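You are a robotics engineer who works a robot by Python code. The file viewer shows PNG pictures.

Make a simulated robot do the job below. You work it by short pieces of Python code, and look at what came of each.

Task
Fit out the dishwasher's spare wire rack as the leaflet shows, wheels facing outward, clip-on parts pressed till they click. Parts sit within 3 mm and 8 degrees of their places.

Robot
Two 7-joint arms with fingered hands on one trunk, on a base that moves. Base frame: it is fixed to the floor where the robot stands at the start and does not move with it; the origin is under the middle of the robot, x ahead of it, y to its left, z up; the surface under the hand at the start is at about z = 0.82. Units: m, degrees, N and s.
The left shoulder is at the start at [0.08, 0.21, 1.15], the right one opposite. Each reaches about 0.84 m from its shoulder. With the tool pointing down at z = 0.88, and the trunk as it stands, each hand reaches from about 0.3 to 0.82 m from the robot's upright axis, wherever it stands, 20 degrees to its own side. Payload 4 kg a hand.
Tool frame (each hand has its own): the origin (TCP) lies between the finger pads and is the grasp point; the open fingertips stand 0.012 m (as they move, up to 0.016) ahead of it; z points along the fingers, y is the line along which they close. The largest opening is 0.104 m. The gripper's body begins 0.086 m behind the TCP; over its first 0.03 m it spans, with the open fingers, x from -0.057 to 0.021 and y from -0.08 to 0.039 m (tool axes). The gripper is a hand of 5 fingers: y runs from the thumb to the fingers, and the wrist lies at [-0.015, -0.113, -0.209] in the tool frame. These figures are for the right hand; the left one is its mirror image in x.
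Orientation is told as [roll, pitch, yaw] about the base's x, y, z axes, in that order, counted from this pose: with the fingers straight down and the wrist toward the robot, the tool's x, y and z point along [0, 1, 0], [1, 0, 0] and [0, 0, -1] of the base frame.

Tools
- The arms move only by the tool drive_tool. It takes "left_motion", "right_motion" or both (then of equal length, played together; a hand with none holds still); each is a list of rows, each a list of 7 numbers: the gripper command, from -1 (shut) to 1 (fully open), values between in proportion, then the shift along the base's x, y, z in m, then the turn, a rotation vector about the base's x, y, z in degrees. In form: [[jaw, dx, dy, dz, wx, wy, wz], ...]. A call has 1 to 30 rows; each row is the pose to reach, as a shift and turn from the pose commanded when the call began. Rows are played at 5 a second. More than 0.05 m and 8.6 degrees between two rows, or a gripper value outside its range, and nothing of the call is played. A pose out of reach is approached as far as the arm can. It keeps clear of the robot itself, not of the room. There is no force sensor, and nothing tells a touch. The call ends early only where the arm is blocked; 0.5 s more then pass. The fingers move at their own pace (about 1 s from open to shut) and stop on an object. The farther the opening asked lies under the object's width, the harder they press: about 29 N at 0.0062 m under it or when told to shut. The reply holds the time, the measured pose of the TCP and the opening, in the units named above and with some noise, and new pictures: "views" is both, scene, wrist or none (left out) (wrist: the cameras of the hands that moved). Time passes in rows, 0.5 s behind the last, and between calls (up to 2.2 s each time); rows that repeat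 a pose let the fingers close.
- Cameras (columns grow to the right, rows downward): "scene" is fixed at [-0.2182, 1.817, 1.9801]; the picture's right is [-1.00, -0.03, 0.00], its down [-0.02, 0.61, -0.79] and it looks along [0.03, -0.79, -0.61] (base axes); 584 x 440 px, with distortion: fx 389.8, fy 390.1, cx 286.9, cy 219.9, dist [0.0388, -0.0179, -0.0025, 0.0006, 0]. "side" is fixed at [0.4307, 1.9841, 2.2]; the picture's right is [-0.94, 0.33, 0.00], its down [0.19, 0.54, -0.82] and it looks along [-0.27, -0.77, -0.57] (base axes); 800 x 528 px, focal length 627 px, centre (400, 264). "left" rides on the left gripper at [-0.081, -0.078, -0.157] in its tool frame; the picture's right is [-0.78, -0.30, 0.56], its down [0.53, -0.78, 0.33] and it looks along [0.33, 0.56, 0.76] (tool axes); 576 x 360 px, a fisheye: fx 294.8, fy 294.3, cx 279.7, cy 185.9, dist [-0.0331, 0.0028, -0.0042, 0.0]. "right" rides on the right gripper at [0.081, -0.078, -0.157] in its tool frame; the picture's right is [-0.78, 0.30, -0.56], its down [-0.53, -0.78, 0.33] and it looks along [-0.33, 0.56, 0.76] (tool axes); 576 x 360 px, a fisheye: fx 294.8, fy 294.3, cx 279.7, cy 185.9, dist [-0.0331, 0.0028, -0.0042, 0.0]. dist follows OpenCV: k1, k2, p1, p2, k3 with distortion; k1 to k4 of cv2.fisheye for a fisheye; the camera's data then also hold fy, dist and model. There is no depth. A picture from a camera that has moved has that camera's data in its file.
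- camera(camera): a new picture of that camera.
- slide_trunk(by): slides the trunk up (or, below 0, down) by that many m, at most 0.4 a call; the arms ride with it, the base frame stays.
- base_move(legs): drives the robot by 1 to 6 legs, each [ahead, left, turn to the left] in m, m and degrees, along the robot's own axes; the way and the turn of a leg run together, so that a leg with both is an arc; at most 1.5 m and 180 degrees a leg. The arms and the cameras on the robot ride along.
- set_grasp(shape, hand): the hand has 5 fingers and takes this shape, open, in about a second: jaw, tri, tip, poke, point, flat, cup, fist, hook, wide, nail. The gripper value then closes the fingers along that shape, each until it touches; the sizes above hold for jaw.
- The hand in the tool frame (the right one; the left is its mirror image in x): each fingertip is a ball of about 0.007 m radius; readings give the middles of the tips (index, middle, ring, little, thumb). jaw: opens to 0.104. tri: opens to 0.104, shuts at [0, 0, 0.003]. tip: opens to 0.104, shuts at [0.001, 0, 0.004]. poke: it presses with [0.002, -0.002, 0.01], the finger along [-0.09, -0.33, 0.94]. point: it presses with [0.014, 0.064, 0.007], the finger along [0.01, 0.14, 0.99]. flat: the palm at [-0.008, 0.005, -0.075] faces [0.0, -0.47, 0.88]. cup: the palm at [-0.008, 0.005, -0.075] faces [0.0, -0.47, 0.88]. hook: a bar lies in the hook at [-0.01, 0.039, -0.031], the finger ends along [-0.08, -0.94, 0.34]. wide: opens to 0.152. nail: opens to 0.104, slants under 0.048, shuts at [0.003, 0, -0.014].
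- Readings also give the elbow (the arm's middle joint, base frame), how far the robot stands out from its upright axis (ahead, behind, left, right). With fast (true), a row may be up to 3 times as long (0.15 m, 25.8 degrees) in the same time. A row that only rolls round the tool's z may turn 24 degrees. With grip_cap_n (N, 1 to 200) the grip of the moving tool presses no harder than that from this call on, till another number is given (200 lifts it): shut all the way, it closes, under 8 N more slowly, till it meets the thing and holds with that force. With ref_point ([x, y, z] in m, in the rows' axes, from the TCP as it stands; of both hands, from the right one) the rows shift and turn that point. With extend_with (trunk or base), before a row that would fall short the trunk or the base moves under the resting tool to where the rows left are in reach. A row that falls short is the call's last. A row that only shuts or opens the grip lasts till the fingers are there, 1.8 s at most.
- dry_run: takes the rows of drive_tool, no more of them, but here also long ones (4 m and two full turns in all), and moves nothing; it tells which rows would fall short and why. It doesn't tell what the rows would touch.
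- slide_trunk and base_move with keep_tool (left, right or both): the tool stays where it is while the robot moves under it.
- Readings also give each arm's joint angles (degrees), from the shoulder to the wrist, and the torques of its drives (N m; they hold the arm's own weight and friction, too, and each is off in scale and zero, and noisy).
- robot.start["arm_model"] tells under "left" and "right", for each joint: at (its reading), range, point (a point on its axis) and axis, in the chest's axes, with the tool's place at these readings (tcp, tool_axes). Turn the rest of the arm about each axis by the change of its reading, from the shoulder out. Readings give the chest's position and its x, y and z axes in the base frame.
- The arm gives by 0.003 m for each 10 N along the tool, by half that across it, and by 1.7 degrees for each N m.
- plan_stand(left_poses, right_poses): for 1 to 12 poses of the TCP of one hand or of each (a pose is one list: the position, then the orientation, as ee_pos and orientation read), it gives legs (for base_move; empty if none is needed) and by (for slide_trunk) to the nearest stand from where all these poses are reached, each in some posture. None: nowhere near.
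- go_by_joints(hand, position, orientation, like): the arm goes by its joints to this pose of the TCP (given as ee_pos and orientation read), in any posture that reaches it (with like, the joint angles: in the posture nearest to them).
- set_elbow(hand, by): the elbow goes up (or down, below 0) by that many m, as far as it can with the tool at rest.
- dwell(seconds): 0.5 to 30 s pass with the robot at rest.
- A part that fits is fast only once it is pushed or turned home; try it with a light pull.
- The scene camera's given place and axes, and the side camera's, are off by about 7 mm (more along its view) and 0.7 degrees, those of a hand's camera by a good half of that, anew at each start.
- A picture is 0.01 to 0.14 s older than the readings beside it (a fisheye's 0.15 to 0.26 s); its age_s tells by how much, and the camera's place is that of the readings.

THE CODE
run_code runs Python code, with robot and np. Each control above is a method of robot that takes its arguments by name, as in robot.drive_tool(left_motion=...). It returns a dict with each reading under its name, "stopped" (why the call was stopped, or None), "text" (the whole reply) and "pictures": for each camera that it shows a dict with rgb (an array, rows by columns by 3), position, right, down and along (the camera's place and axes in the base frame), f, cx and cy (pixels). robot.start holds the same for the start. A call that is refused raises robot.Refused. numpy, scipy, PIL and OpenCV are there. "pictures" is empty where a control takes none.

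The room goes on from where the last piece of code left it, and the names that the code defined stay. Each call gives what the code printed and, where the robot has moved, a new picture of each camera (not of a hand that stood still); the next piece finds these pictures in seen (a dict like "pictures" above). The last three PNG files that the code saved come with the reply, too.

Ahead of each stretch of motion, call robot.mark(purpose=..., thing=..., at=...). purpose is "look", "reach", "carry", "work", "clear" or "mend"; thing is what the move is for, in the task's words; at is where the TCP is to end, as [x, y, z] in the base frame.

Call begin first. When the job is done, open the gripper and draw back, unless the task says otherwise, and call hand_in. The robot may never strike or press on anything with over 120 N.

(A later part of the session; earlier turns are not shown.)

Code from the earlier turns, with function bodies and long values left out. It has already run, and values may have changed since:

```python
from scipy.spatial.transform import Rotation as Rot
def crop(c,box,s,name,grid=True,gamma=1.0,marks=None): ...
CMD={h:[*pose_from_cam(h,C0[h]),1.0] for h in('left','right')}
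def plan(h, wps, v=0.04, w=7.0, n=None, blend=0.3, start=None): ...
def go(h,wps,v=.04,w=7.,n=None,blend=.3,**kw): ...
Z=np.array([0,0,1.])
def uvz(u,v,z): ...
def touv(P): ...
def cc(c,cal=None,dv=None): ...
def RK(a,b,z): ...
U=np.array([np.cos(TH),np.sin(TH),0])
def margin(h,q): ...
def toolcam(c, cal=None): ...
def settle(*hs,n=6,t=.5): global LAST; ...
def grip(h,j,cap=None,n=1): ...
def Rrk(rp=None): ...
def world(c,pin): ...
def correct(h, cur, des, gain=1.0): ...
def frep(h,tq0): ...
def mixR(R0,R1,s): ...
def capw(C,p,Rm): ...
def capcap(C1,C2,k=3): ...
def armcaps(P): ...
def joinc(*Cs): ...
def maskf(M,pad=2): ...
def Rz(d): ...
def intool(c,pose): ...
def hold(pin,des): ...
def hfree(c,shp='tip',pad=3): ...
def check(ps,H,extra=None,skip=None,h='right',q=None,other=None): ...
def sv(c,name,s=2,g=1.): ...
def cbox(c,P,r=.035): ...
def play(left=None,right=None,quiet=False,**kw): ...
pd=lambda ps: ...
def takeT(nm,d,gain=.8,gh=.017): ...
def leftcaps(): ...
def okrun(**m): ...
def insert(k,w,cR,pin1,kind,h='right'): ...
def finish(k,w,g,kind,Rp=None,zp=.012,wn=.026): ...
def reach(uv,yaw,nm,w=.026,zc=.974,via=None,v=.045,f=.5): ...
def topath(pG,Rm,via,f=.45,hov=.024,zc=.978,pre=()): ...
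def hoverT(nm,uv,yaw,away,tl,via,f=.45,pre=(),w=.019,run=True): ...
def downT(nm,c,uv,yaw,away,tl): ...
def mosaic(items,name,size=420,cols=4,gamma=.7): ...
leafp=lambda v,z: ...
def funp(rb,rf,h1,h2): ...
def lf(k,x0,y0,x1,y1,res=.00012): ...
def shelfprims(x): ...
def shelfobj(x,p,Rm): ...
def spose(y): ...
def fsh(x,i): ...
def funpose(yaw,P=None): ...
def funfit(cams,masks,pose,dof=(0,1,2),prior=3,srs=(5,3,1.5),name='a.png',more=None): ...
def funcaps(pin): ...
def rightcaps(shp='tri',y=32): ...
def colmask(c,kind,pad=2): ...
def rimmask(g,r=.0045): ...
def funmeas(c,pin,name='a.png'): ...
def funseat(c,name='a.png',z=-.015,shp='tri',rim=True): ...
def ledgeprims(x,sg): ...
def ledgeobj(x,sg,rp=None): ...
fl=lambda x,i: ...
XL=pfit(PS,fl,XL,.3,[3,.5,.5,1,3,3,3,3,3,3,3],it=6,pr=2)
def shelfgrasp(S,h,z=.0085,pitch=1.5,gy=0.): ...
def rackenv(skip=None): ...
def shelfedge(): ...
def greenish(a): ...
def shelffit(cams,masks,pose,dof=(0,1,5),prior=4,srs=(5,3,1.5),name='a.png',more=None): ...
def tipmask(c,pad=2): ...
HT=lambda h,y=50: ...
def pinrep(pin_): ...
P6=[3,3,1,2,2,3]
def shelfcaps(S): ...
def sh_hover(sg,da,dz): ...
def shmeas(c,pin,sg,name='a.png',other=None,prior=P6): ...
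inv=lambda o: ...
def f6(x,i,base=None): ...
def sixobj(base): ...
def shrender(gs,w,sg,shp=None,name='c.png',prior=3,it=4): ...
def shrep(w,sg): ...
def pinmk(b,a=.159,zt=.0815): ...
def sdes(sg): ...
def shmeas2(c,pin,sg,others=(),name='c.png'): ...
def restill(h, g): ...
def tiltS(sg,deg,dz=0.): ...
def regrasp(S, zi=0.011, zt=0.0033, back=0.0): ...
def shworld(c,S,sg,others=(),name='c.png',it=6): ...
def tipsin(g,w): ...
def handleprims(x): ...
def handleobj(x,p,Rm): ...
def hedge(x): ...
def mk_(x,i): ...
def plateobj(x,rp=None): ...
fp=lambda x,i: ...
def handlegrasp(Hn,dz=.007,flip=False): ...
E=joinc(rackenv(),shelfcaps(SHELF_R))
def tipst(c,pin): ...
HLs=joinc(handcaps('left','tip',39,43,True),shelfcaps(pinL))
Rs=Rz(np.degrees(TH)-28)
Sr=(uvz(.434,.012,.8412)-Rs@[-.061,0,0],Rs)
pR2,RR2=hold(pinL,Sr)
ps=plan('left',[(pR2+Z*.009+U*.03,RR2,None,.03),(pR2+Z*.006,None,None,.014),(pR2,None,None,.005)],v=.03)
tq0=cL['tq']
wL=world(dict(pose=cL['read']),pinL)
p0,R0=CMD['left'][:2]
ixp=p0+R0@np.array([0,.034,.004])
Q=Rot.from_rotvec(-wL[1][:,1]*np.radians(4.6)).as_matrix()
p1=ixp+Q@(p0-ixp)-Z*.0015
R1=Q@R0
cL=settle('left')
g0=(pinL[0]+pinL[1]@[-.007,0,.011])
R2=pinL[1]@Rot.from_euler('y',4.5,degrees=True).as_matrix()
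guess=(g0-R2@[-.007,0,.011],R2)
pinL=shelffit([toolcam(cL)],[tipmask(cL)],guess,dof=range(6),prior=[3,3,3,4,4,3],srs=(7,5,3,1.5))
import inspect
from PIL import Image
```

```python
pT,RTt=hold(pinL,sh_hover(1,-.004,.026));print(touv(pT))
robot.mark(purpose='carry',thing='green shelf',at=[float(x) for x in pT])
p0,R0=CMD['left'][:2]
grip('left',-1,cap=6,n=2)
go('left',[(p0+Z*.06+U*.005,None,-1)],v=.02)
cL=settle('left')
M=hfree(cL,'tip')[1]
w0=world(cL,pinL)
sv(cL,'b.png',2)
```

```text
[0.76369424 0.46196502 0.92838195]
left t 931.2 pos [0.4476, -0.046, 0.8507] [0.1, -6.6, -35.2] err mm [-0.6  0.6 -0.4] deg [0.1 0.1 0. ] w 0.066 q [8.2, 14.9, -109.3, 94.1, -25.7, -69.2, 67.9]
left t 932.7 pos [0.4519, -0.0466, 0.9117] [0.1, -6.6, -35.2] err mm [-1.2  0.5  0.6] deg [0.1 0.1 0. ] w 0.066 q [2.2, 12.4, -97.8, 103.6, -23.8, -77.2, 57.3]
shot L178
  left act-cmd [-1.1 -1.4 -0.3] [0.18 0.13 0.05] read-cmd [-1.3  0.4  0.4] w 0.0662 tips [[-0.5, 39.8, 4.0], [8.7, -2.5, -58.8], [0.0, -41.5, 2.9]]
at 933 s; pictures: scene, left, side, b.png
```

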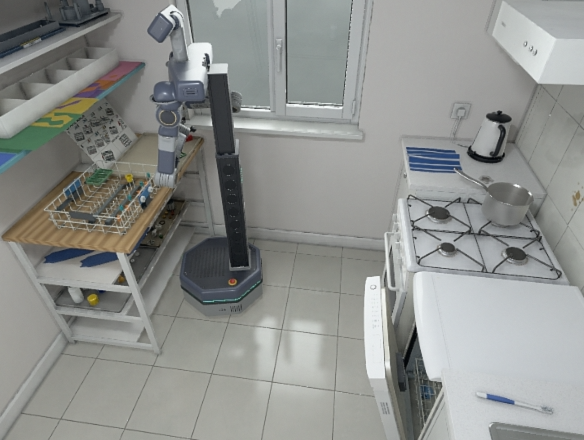

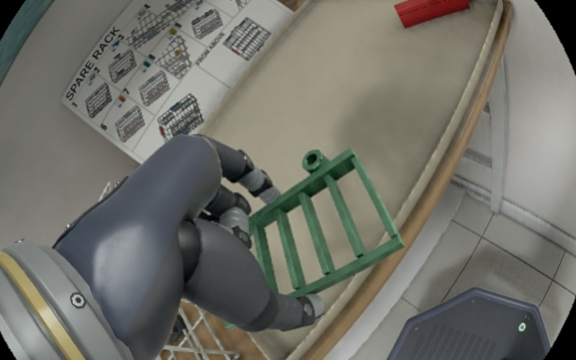

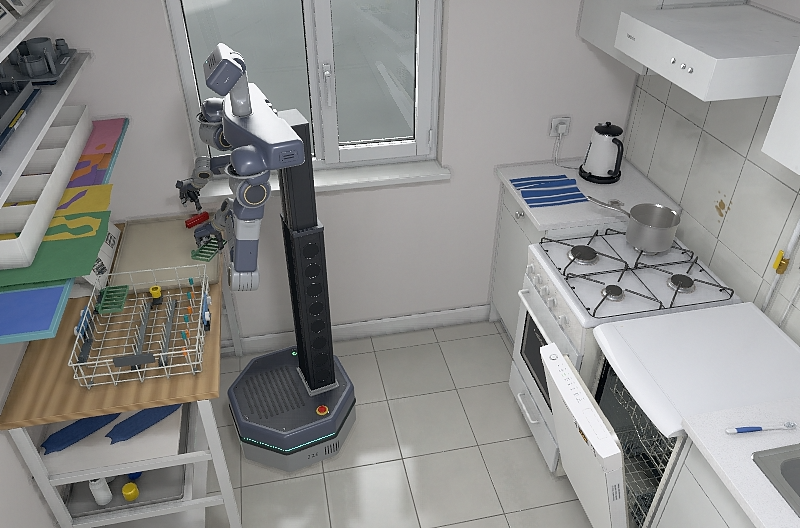

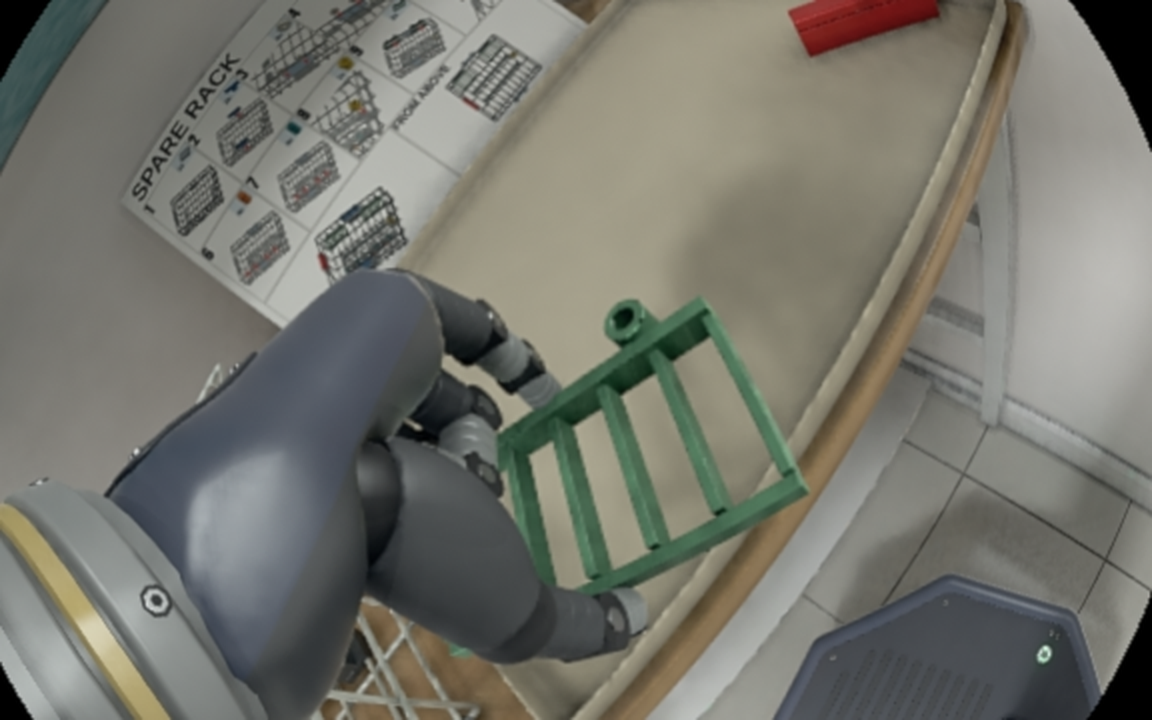

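```python
w1=shelffit([cc(cL)],[maskf(hfree(cL,'tip')[1],1)],world(cL,pinL),dof=(0,1,2,3,4,5),prior=[2,2,2,2,2,2],srs=(3,1.5))
pin1=intool(cL,w1);pinrep(pinL);pinrep(pin1);tipst(cL,pin1)
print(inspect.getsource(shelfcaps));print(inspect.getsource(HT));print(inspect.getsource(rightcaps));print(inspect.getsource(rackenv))
print(type(HLs),len(HLs[0]))
```

```text
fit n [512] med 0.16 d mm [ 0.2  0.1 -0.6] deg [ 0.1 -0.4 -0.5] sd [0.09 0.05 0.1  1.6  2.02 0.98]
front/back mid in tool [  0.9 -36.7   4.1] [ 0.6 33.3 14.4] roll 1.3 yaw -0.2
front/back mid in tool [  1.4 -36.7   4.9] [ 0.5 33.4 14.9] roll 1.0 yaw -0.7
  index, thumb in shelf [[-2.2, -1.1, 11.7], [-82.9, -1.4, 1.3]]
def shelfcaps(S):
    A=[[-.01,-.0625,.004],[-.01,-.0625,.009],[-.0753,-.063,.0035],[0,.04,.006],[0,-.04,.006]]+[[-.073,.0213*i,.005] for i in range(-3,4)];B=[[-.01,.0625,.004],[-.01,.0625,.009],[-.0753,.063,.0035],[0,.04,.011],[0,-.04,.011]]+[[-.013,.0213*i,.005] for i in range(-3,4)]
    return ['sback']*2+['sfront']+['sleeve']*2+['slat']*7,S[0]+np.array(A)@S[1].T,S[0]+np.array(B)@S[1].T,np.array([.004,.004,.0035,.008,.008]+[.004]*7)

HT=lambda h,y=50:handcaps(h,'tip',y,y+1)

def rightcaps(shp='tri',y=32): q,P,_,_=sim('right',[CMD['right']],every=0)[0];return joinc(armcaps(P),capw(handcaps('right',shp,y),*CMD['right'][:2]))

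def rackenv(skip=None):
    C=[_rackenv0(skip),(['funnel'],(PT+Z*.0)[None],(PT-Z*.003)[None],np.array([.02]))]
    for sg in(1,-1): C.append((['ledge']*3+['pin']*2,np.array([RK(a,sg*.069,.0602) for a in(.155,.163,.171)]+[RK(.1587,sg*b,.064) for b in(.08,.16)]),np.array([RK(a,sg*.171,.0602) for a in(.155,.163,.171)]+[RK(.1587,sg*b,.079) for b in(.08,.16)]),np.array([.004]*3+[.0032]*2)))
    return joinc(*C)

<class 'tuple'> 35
at 933 s; pictures: a.png
```

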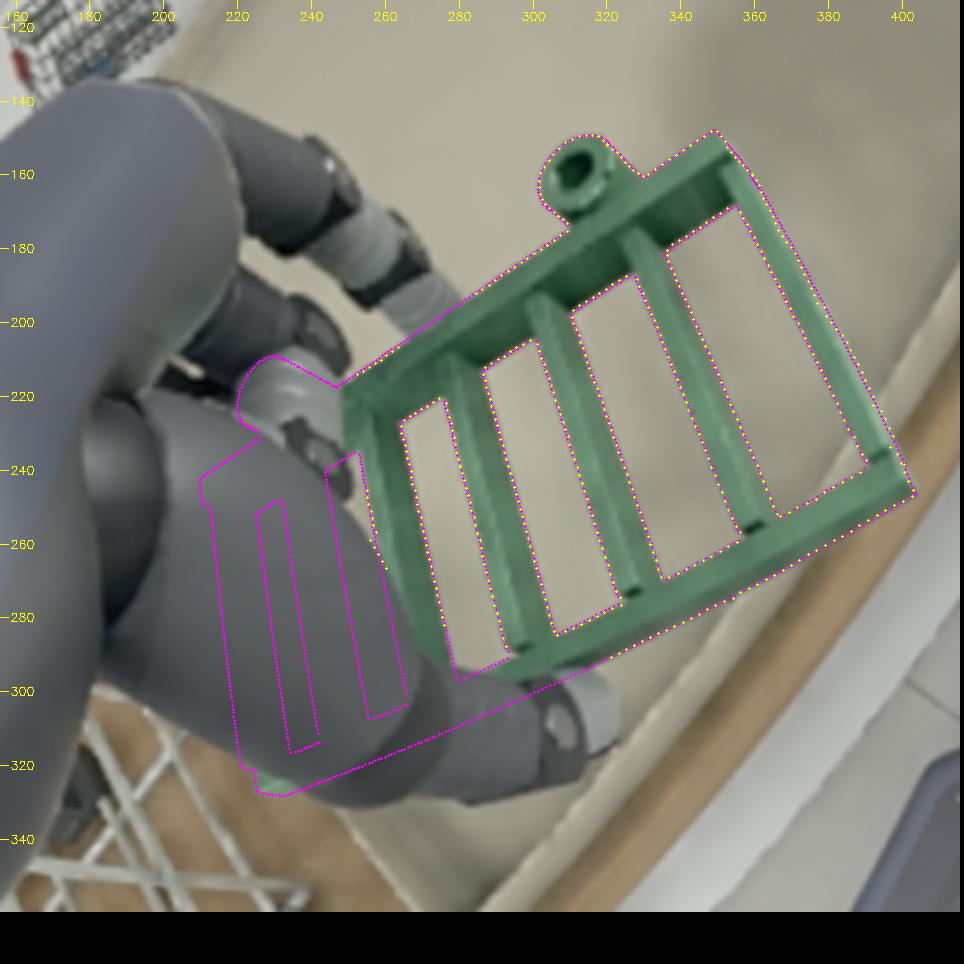

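```python
pinL=pin1
pT,RTt=hold(pinL,sh_hover(1,-.004,.026))
R0=CMD['left'][1]
wps=[(uvz(.50,.06,.985),mixR(R0,RTt,.2),-1),(pT-Rrk()@[.035,.01,0]+Z*(.98-pT[2]),RTt,-1),(pT-Rrk()@[.004,0,0]+Z*.012,RTt,-1,.025),(pT,RTt,-1,.012)]
ps=plan('left',wps,v=.04,w=7,blend=.45)
HLh=HT('left',41);SCp=shelfcaps(pinL)
o=check(ps,HLh,SCp,h='left',other=rightcaps('tip',40))
for i in range(0,len(ps)):
    q,P,p_,Rm=o[i];print(i,touv(p_).round(3),q.round(0),round(margin('left',q)),capcap(capw(SCp,p_,Rm),E,1)[0],capcap(joinc(capw(HLh,p_,Rm),armcaps(P)),E,1)[0])
print(okrun(left=ps))
```

```text
20 rows; rack ('sleeve', 'pin', 6.4) other ('cam', 'upper', 133.5) env (77, 'shelf') margin 24 err 0 q [ 53.  42. -75.  79.  35. -47.   7.]
0 [0.46  0.007 0.918] [  7.  11. -99. 105. -24. -77.  55.] 38 ('slat', 'top', 52.9) ('lt1', 'top', 85.2)
1 [0.472 0.023 0.938] [  11.   12. -100.  109.  -23.  -79.   52.] 36 ('slat', 'top', 32.8) ('lt1', 'top', 80.3)
2 [0.488 0.045 0.964] [ 15.  11. -99. 114. -21. -83.  47.] 32 ('sfront', 'top', 24.2) ('th0', 'top', 68.7)
3 [0.505 0.071 0.98 ] [  22.   14. -101.  118.  -18.  -84.   44.] 29 ('slat', 'top', 35.1) ('th0', 'top', 51.4)
4 [0.524 0.101 0.984] [  31.   19. -107.  121.  -13.  -84.   45.] 26 ('sleeve', 'top', 37.1) ('th0', 'top', 36.8)
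5 [0.543 0.134 0.984] [  39.   26. -110.  122.   -7.  -81.   47.] 25 ('sback', 'top', 39.3) ('th0', 'top', 34.8)
6 [0.562 0.167 0.984] [  46.   32. -112.  123.   -2.  -78.   48.] 24 ('sleeve', 'top', 38.5) ('ix0', 'top', 48.0)
7 [0.581 0.199 0.983] [  52.   37. -112.  123.    3.  -74.   47.] 24 ('sback', 'top', 38.3) ('th0', 'cap', 55.1)
8 [0.6   0.232 0.983] [  56.   40. -110.  122.    8.  -70.   45.] 25 ('sback', 'top', 49.8) ('th0', 'cap', 65.6)
9 [0.619 0.265 0.982] [  60.   43. -108.  120.   13.  -66.   42.] 27 ('sleeve', 'rowtine', 71.7) ('th0', 'rowtine', 67.9)
10 [0.638 0.298 0.982] [  63.   45. -105.  117.   17.  -63.   38.] 30 ('sleeve', 'rowtine', 70.3) ('th0', 'rowtine', 66.8)
11 [0.657 0.331 0.982] [  65.   46. -101.  113.   22.  -60.   33.] 34 ('slat', 'rowtine', 73.2) ('th0', 'rowtine', 72.9)
12 [0.676 0.363 0.981] [ 65.  47. -97. 109.  27. -58.  29.] 38 ('slat', 'rowtine', 72.9) ('th0', 'rowtine', 74.7)
13 [0.695 0.396 0.981] [ 65.  48. -92. 104.  31. -56.  24.] 42 ('sfront', 'rowtine', 72.0) ('th0', 'rowtine', 67.7)
14 [0.714 0.428 0.98 ] [ 64.  48. -88.  98.  34. -54.  19.] 43 ('sleeve', 'top', 70.2) ('th0', 'rowtine', 64.4)
15 [0.731 0.45  0.973] [ 61.  48. -84.  92.  36. -52.  16.] 46 ('slat', 'top', 51.7) ('ix0', 'top', 58.5)
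16 [0.747 0.458 0.957] [ 58.  47. -81.  87.  36. -50.  12.] 49 ('sleeve', 'top', 32.3) ('ix0', 'top', 37.1)
17 [0.759 0.462 0.94 ] [ 55.  45. -79.  82.  36. -48.  10.] 52 ('sleeve', 'top', 14.7) ('ix0', 'top', 18.1)
18 [0.763 0.462 0.932] [ 54.  43. -77.  80.  35. -47.   8.] 53 ('sleeve', 'pin', 9.2) ('ix0', 'top', 12.7)
19 [0.764 0.462 0.929] [ 53.  42. -75.  79.  35. -47.   7.] 54 ('sleeve', 'pin', 6.4) ('ix0', 'xv', 11.0)
True
at 933 s; pictures: scene, side
```

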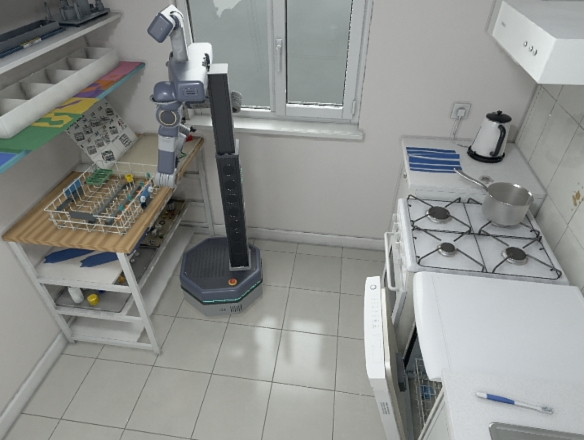

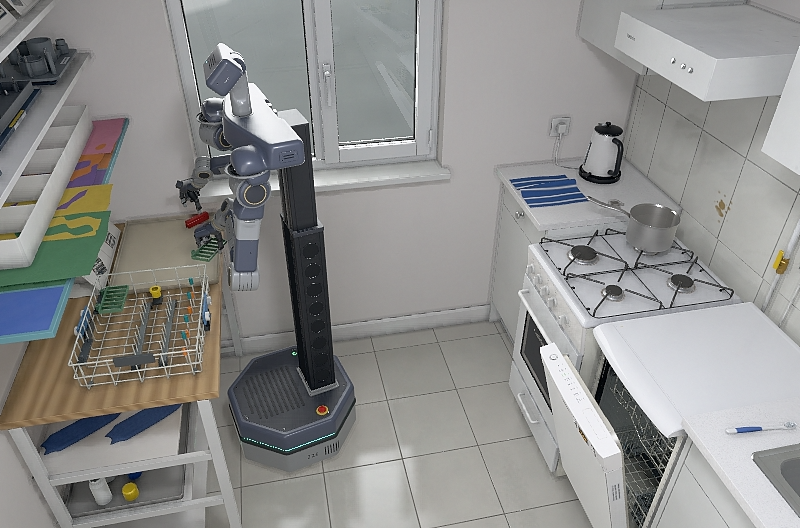

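```python
robot.mark(purpose='carry',thing='green shelf',at=[float(x) for x in pT])
play(left=ps)
cL=settle('left')
w,pinL2,gL=shmeas2(cL,pinL,1);tipst(cL,pinL2);sv(cL,'b.png',2)
```

```text
left t 938.2 pos [0.8061, 0.3761, 0.9285] [0.9, -8.2, -7.6] err mm [-3.  -0.4 -0.5] deg [-0.1 -0.1  0. ] w 0.0659 q [56.3, 58.0, -96.7, 81.1, 39.1, -37.4, 26.8]
shot L179
  left act-cmd [-1.5  0.3 -2.2] [ 0.14 -0.04  0.04] read-cmd [-3.  -0.6 -0.4] w 0.0659 tips [[-0.5, 39.8, 4.0], [8.7, -2.5, -58.8], [-1.0, -41.6, 3.1]]
reg L179 285 shift(a,b,z) [-1.4  0.5  0.3] [-0.23 -0.19  0.09]
pfit it 3 rms 8.1 x [-0.17, -0.51, 0.16, -0.58, -0.01, 0.61]
  left sleeve [-7.55  0.54 23.88] right sleeve [-6.51  0.55 24.82] rot [-0.67 -0.22  0.75]
front/back mid in tool [  0.4 -36.8   4.7] [ 0.3 33.3 14.7] roll 1.5 yaw -0.1
  index, thumb in shelf [[-2.1, -1.1, 11.5], [-82.8, -1.4, 0.9]]
at 939 s; pictures: scene, left, side, c.png, b.png
```

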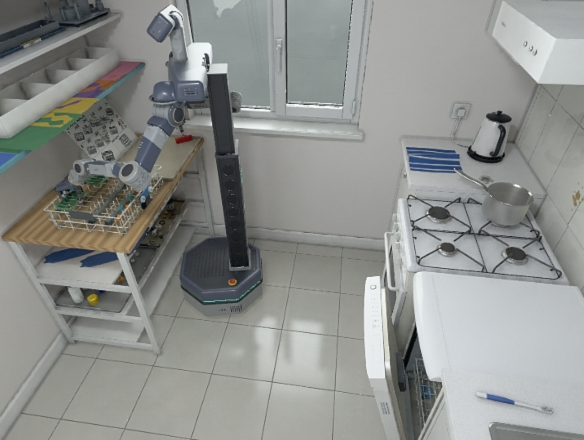

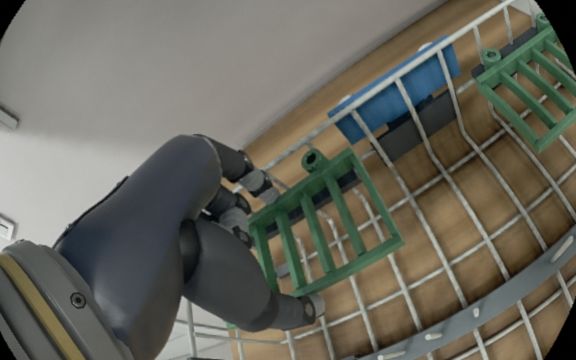

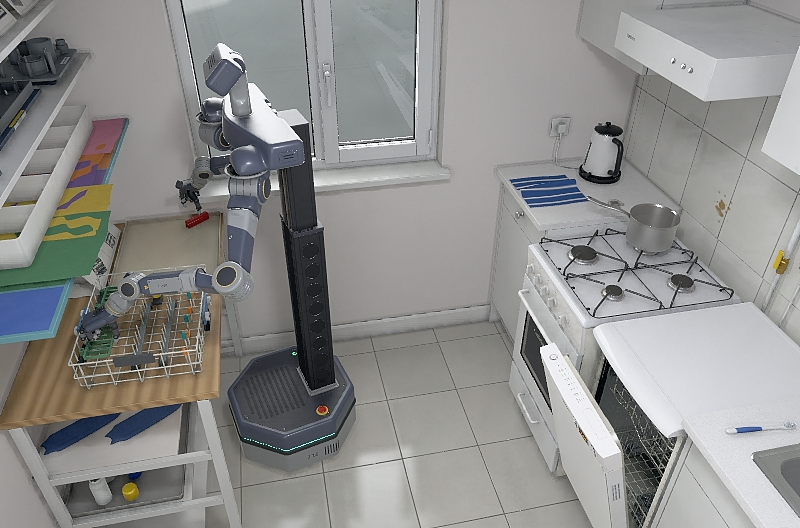

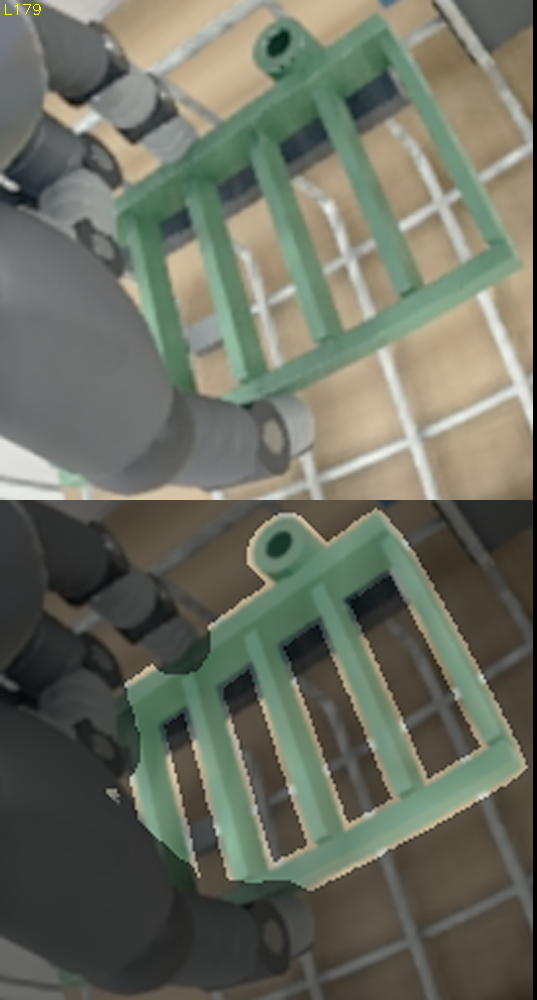

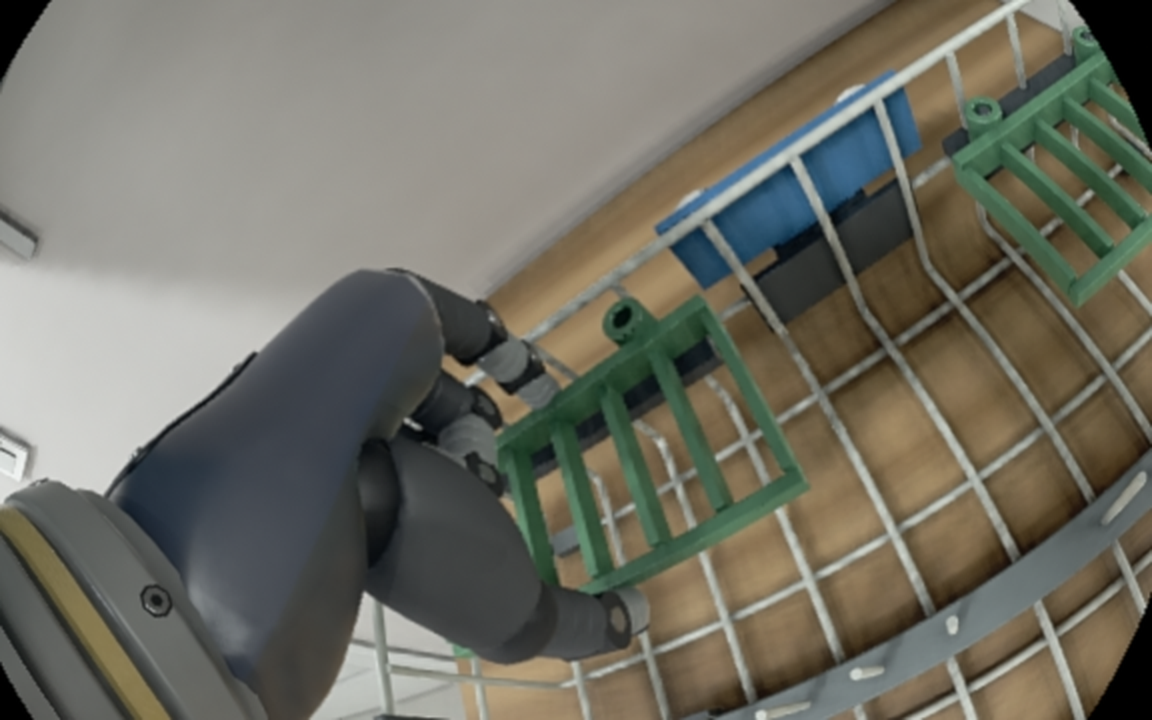

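```python
pinL=pinL2
p,Rm=correct('left',w,sh_hover(1,0,.0205))
go('left',[(p,Rm,-1)],v=.005)
cL=settle('left')
w,pinL2,gL=shmeas2(cL,pinL,1);tipst(cL,pinL2)
```

```text
left t 939.7 pos [0.8147, 0.3759, 0.9253] [1.4, -8.0, -8.2] err mm [-1.3  0.5  0. ] deg [-0.2 -0.1  0.3] w 0.0659 q [54.3, 58.4, -96.3, 78.9, 39.9, -36.8, 25.9]
shot L180
  left act-cmd [-0.9  0.1 -1. ] [-0.16 -0.08  0.39] read-cmd [-1.5  0.3 -0.1] w 0.0659 tips [[-0.5, 39.8, 4.0], [8.7, -2.5, -58.8], [0.5, -41.2, 3.2]]
reg L180 294 shift(a,b,z) [-1.   1.  -0.3] [-0.13 -0.16 -0.02]
pfit it 3 rms 8.2 x [-0.22, 0.39, 0.23, 0.29, 0.25, -0.65]
  left sleeve [ 1.02  0.47 21.35] right sleeve [ 0.44  0.47 21.21] rot [ 0.1   0.2  -0.41]
front/back mid in tool [  1.2 -37.    4.3] [ 0.3 33.  14.6] roll 1.3 yaw -0.7
  index, thumb in shelf [[-1.8, -1.0, 11.4], [-82.1, -0.8, 0.5]]
at 940 s; pictures: scene, left, side, c.png
```

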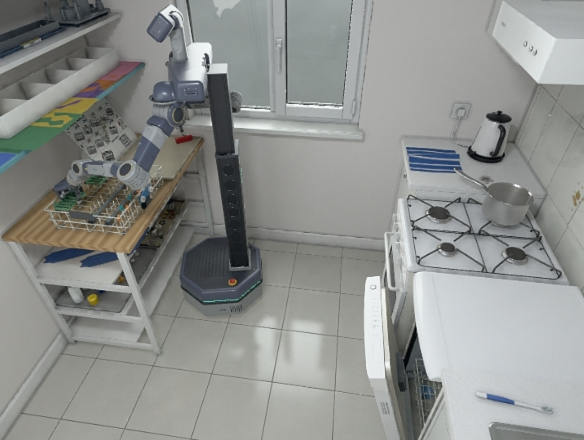

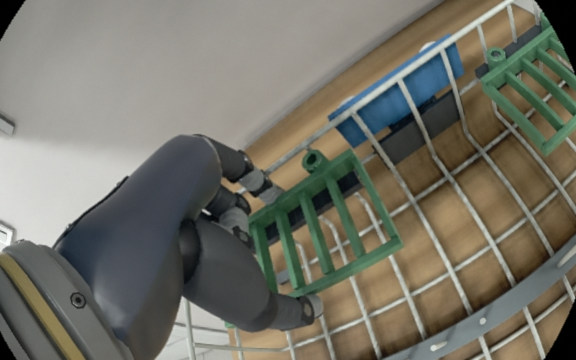

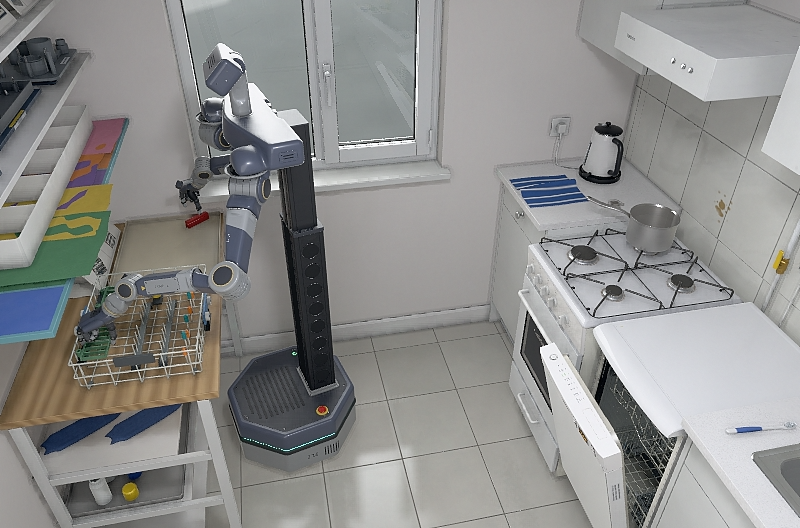

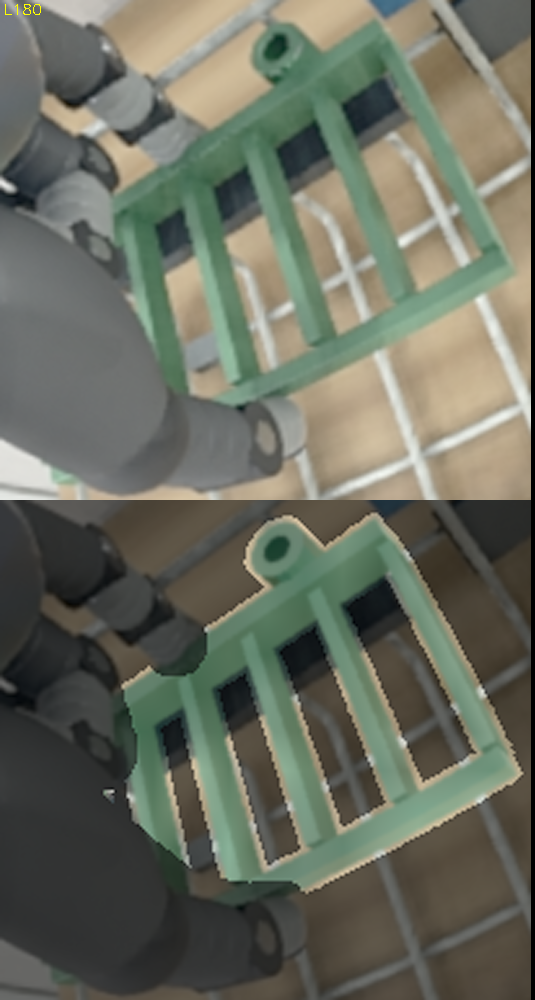

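```python
pinL=pinL2;tq0=cL['tq']
go('left',[(CMD['left'][0]+Rrk()@[-.0004,-.0004,-.009],Rrk()@Rz(.25)@Rrk().T@CMD['left'][1],-1)],v=.003)
frep('left',tq0)
cL=settle('left');frep('left',tq0)
w,pinL2,gL=shmeas2(cL,pinL,1);tipst(cL,pinL2)
```

```text
left t 941.4 pos [0.8151, 0.3763, 0.917] [1.3, -8.3, -8.0] err mm [-0.5  1.3  0.7] deg [-0.4 -0.3  0.2] w 0.0651 q [54.1, 57.4, -96.4, 77.6, 39.2, -35.5, 25.7]
  F(a,b,z) [-1.4 -0.5  4.4] err [-0.6  1.2  0.7] w 0.0651
shot L181
  left act-cmd [0.3 1.  0.8] [-0.25 -0.32  0.09] read-cmd [-0.5  1.3  0.5] w 0.0651 tips [[-0.3, 39.8, 4.2], [8.7, -2.5, -58.8], [-0.8, -41.7, 3.3]]
  F(a,b,z) [-1.1 -0.4  4.1] err [-0.6  1.2  0.5] w 0.0651
reg L181 284 shift(a,b,z) [-0.8  0.5 -0.6] [-0.11 -0.2   0.05]
pfit it 3 rms 9.2 x [-0.13, 0.17, 1.15, 0.62, -1.86, 1.39]
  left sleeve [ 1.02  1.71 16.8 ] right sleeve [ 2.43  1.73 15.88] rot [ 0.68 -1.95  1.  ]
front/back mid in tool [  0.6 -36.9   4.4] [ 1.4 33.4 12.4] roll 0.5 yaw 0.7
  index, thumb in shelf [[-1.6, -1.9, 8.9], [-82.7, -1.3, 0.5]]
at 942 s; pictures: scene, left, side, c.png
```

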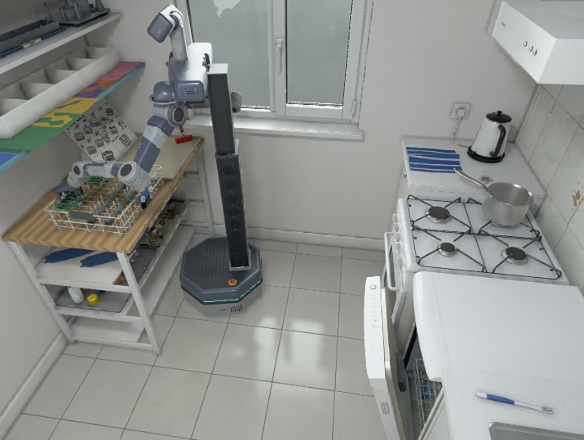

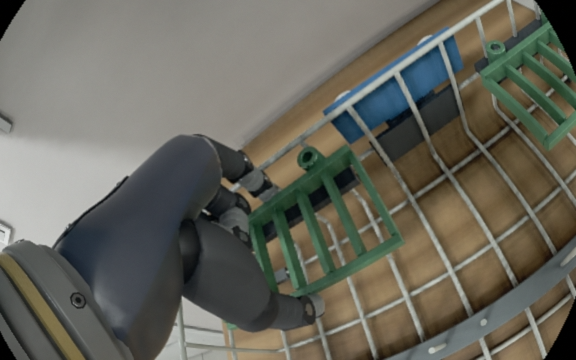

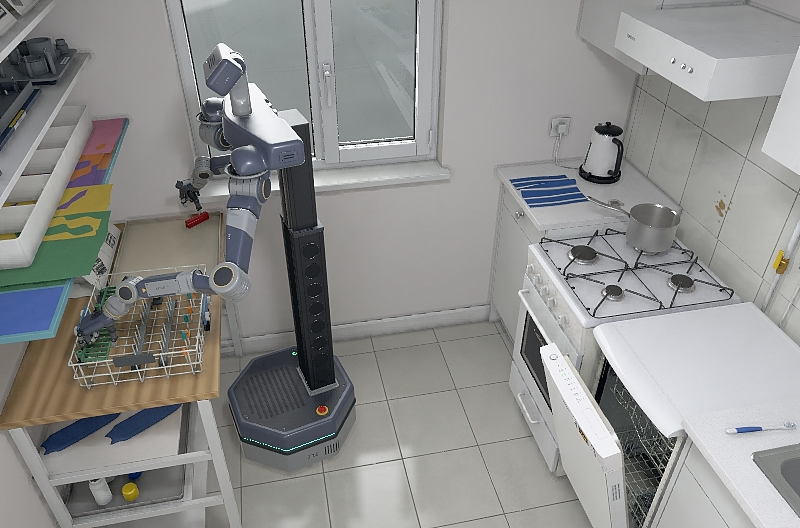

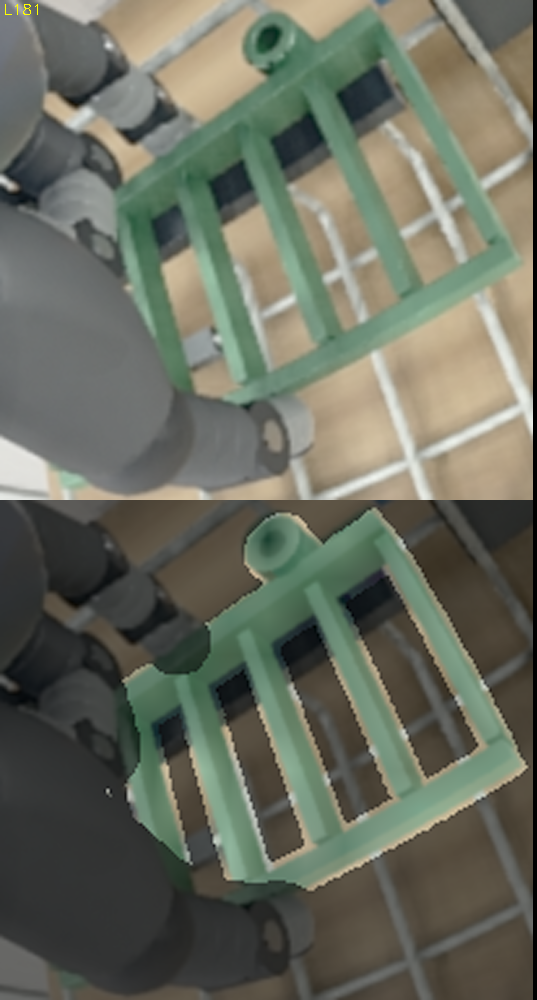

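```python
w2=shrender([gL],w,1,it=6);shrep(w2,1);tipsin(gL,w2)
b,s=cbox(gL,RK(.159,.08,.085),.03)
def circ3(c0,r): t=np.linspace(0,2*np.pi,40);return c0+np.c_[r*np.cos(t),r*np.sin(t),0*t]
crop(gL,b,s,'a.png',marks=[circ3(RK(.1592,.0801,.0818),.0032),circ3(w2[0]+w2[1]@[0,-.04,.0168],.004),circ3(w2[0]+w2[1]@[0,-.04,.0168],.008)])
crop(gL,b,s,'b.png',gamma=.6);print(XL)
```

```text
pfit it 5 rms 8.0 x [-0.39, -0.53, 1.2, -1.23, -1.06, -0.31]
  left sleeve [ 0.95  0.79 17.88] right sleeve [ 1.85  0.8  18.66] rot [-0.54 -3.02  0.66]
  index, thumb in shelf [[-1.2, -1.1, 6.9], [-82.4, -0.9, 0.1]]
[159.2         80.02798537 160.33914134   3.20715848  81.83828914  64.2242633   56.29513524 150.73528256 174.8514227   65.14310129 174.81111365]
at 942 s; pictures: c.png, a.png, b.png
```

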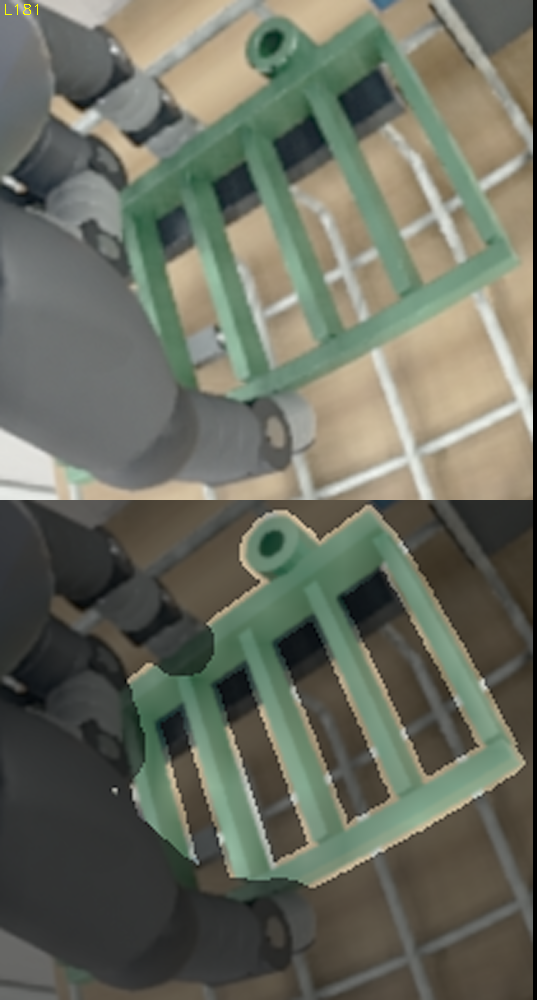

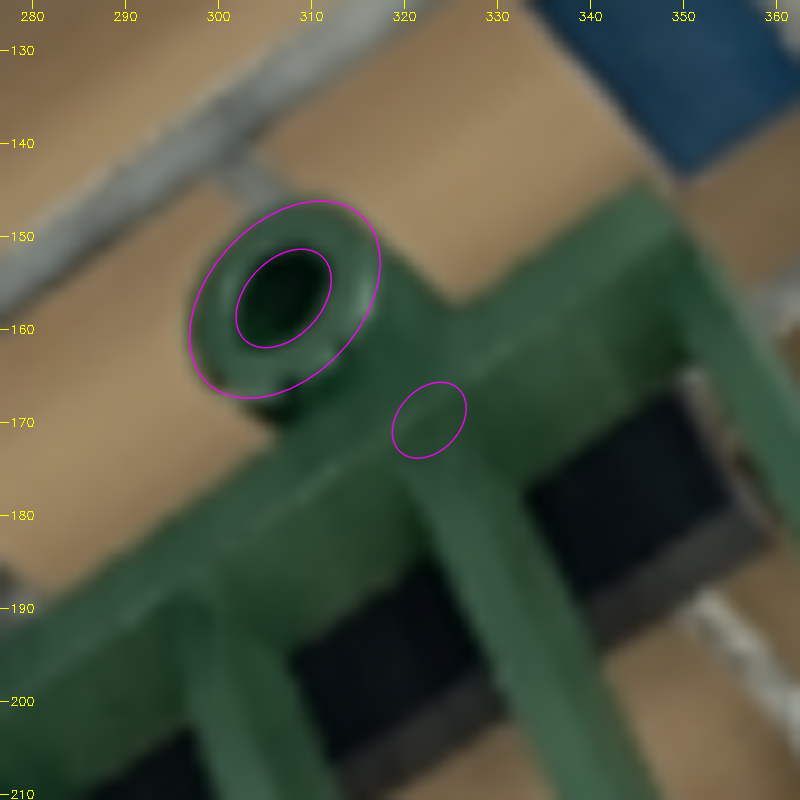

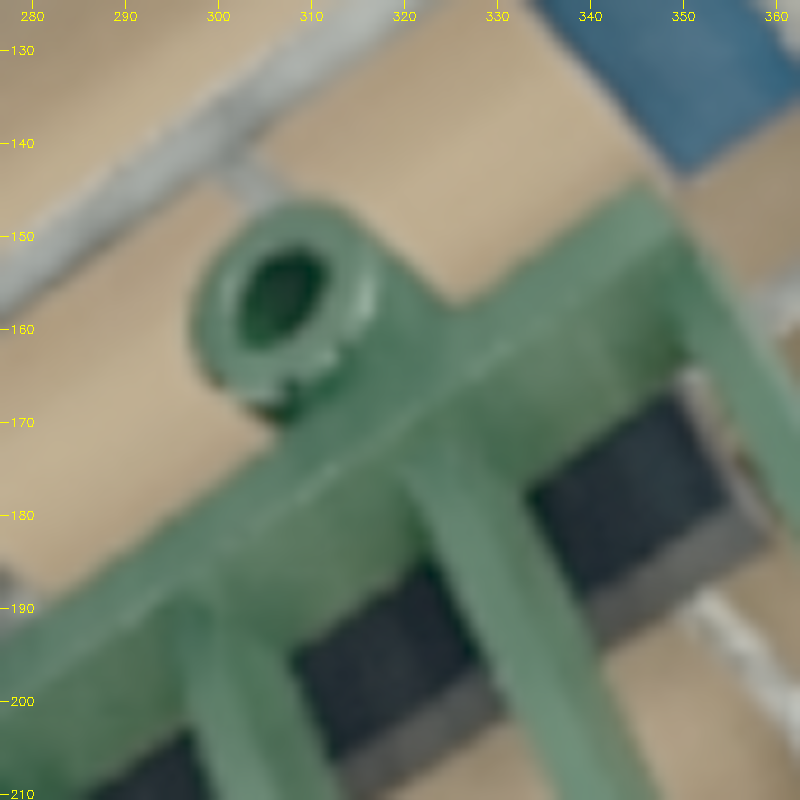

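```python
pinL=intool(gL,w2)
p,Rm=correct('left',w2,sh_hover(1,-.0002,.0188))
print((p-CMD['left'][0])@Rrk()*1e3)
go('left',[(p,Rm,-1)],v=.002,w=1.5)
frep('left',tq0)
cL=settle('left');frep('left',tq0)
w,pinL2,gL=shmeas2(cL,pinL,1);tipst(cL,pinL2)
```

```text
[-1.30761039 -0.38514272  2.66083288]
left t 942.9 pos [0.8138, 0.3765, 0.918] [1.8, -4.9, -9.0] err mm [-0.4  1.7 -1. ] deg [-0.3  0.  -0.1] w 0.0656 q [52.1, 59.8, -96.5, 76.6, 43.8, -38.3, 23.6]
  F(a,b,z) [-1.6 -0.4  2. ] err [-0.7  1.6 -1. ] w 0.0656
shot L182
  left act-cmd [-0.2  1.2 -1.7] [-0.22 -0.07 -0.09] read-cmd [-0.5  1.6 -1.2] w 0.0656 tips [[0.5, 39.8, 3.9], [8.7, -2.5, -58.8], [-0.8, -41.7, 3.3]]
  F(a,b,z) [-0.2 -0.3  0.5] err [-0.7  1.5 -1.2] w 0.0656
reg L182 278 shift(a,b,z) [-0.3  0.6 -0.4] [-0.17 -0.08  0.03]
pfit it 3 rms 7.7 x [0.04, 0.13, -0.28, 0.25, 0.71, -0.65]
  left sleeve [ 0.24 -0.17 15.63] right sleeve [-0.97 -0.16 15.39] rot [ 0.18  1.08 -0.86]
front/back mid in tool [  0.7 -37.1   3.7] [ 0.3 33.3 11.2] roll 1.6 yaw -0.3
  index, thumb in shelf [[-1.3, -0.0, 8.0], [-82.4, -1.5, -0.2]]
at 943 s; pictures: scene, left, side, c.png
```

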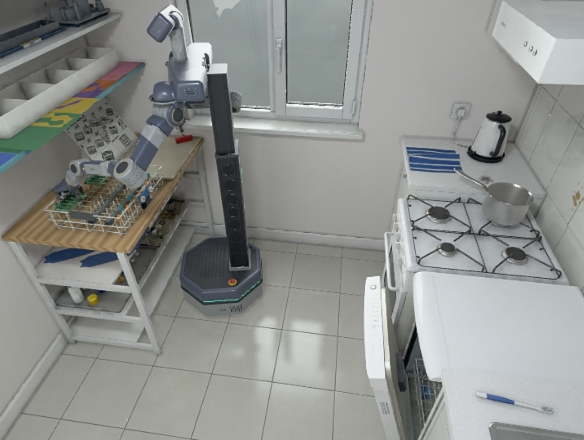

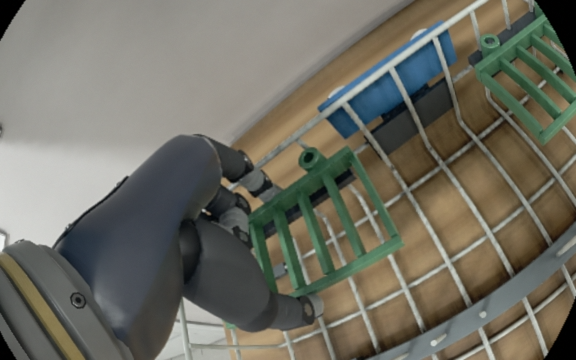

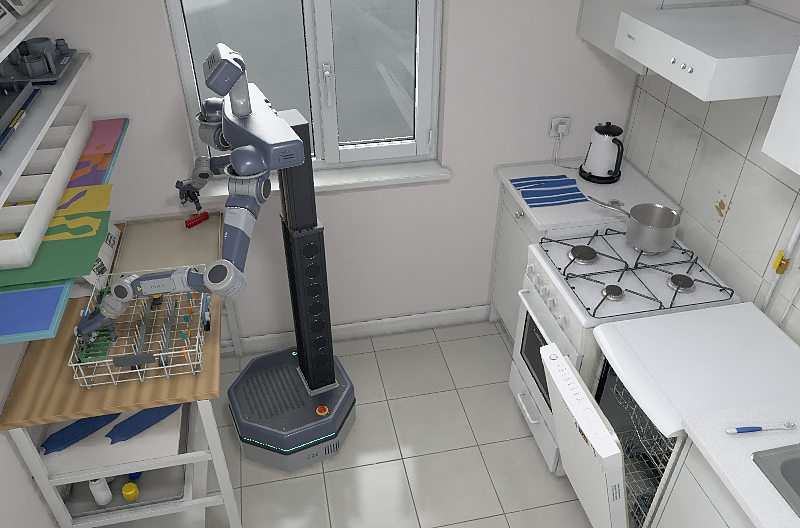

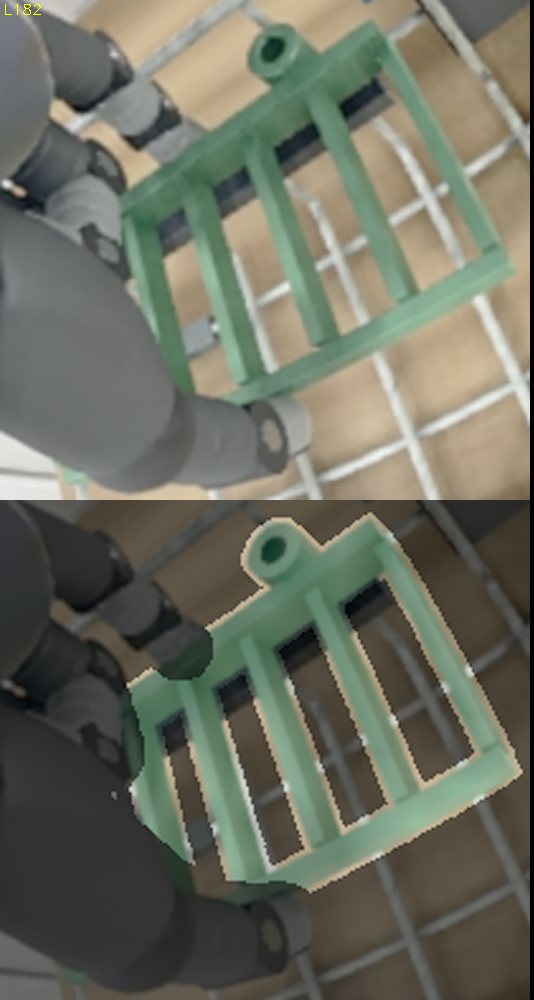

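```python
pinL=pinL2
p,Rm=correct('left',w,sh_hover(1,-.0003,.002))
Rm=mixR(CMD['left'][1],Rm,.6);p=CMD['left'][0]+Z*(-.0132)+Rrk()@[0,0,0]
go('left',[(p,Rm,-1)],v=.003)
frep('left',tq0)
cL=settle('left');frep('left',tq0)
w,pinL2,gL=shmeas2(cL,pinL,1);tipst(cL,pinL2)
```

```text
left t 945.0 pos [0.8125, 0.3758, 0.9052] [2.0, -5.4, -8.5] err mm [-1.7  1.  -0.6] deg [-0.   0.1 -0.1] w 0.0657 q [52.3, 57.8, -96.7, 75.5, 41.3, -36.8, 24.2]
  F(a,b,z) [ 2.2 -1.1  0.6] err [-1.8  0.7 -0.6] w 0.0657
shot L183
  left act-cmd [-0.7  1.6 -0.1] [-0.06  0.09 -0.06] read-cmd [-1.8  1.  -0.7] w 0.0657 tips [[0.5, 39.8, 3.9], [8.7, -2.5, -58.8], [-0.8, -41.7, 3.3]]
  F(a,b,z) [ 1.5 -0.7  1.5] err [-1.9  0.7 -0.7] w 0.0657
reg L183 264 shift(a,b,z) [-0.5  0.2 -1.1] [-0.09 -0.11  0.04]
pfit it 3 rms 8.3 x [0.77, 0.01, -0.32, -1.79, -0.99, 0.05]
  left sleeve [-0.01 -0.02  2.84] right sleeve [-0.36  0.01  4.95] rot [-1.51 -0.4  -0.24]
front/back mid in tool [  0.4 -36.3   4.7] [ 0.2 34.2 11.1] roll 3.4 yaw -0.2
  index, thumb in shelf [[-2.1, -0.1, 7.7], [-83.3, -1.3, 0.9]]
at 945 s; pictures: scene, left, side, c.png
```

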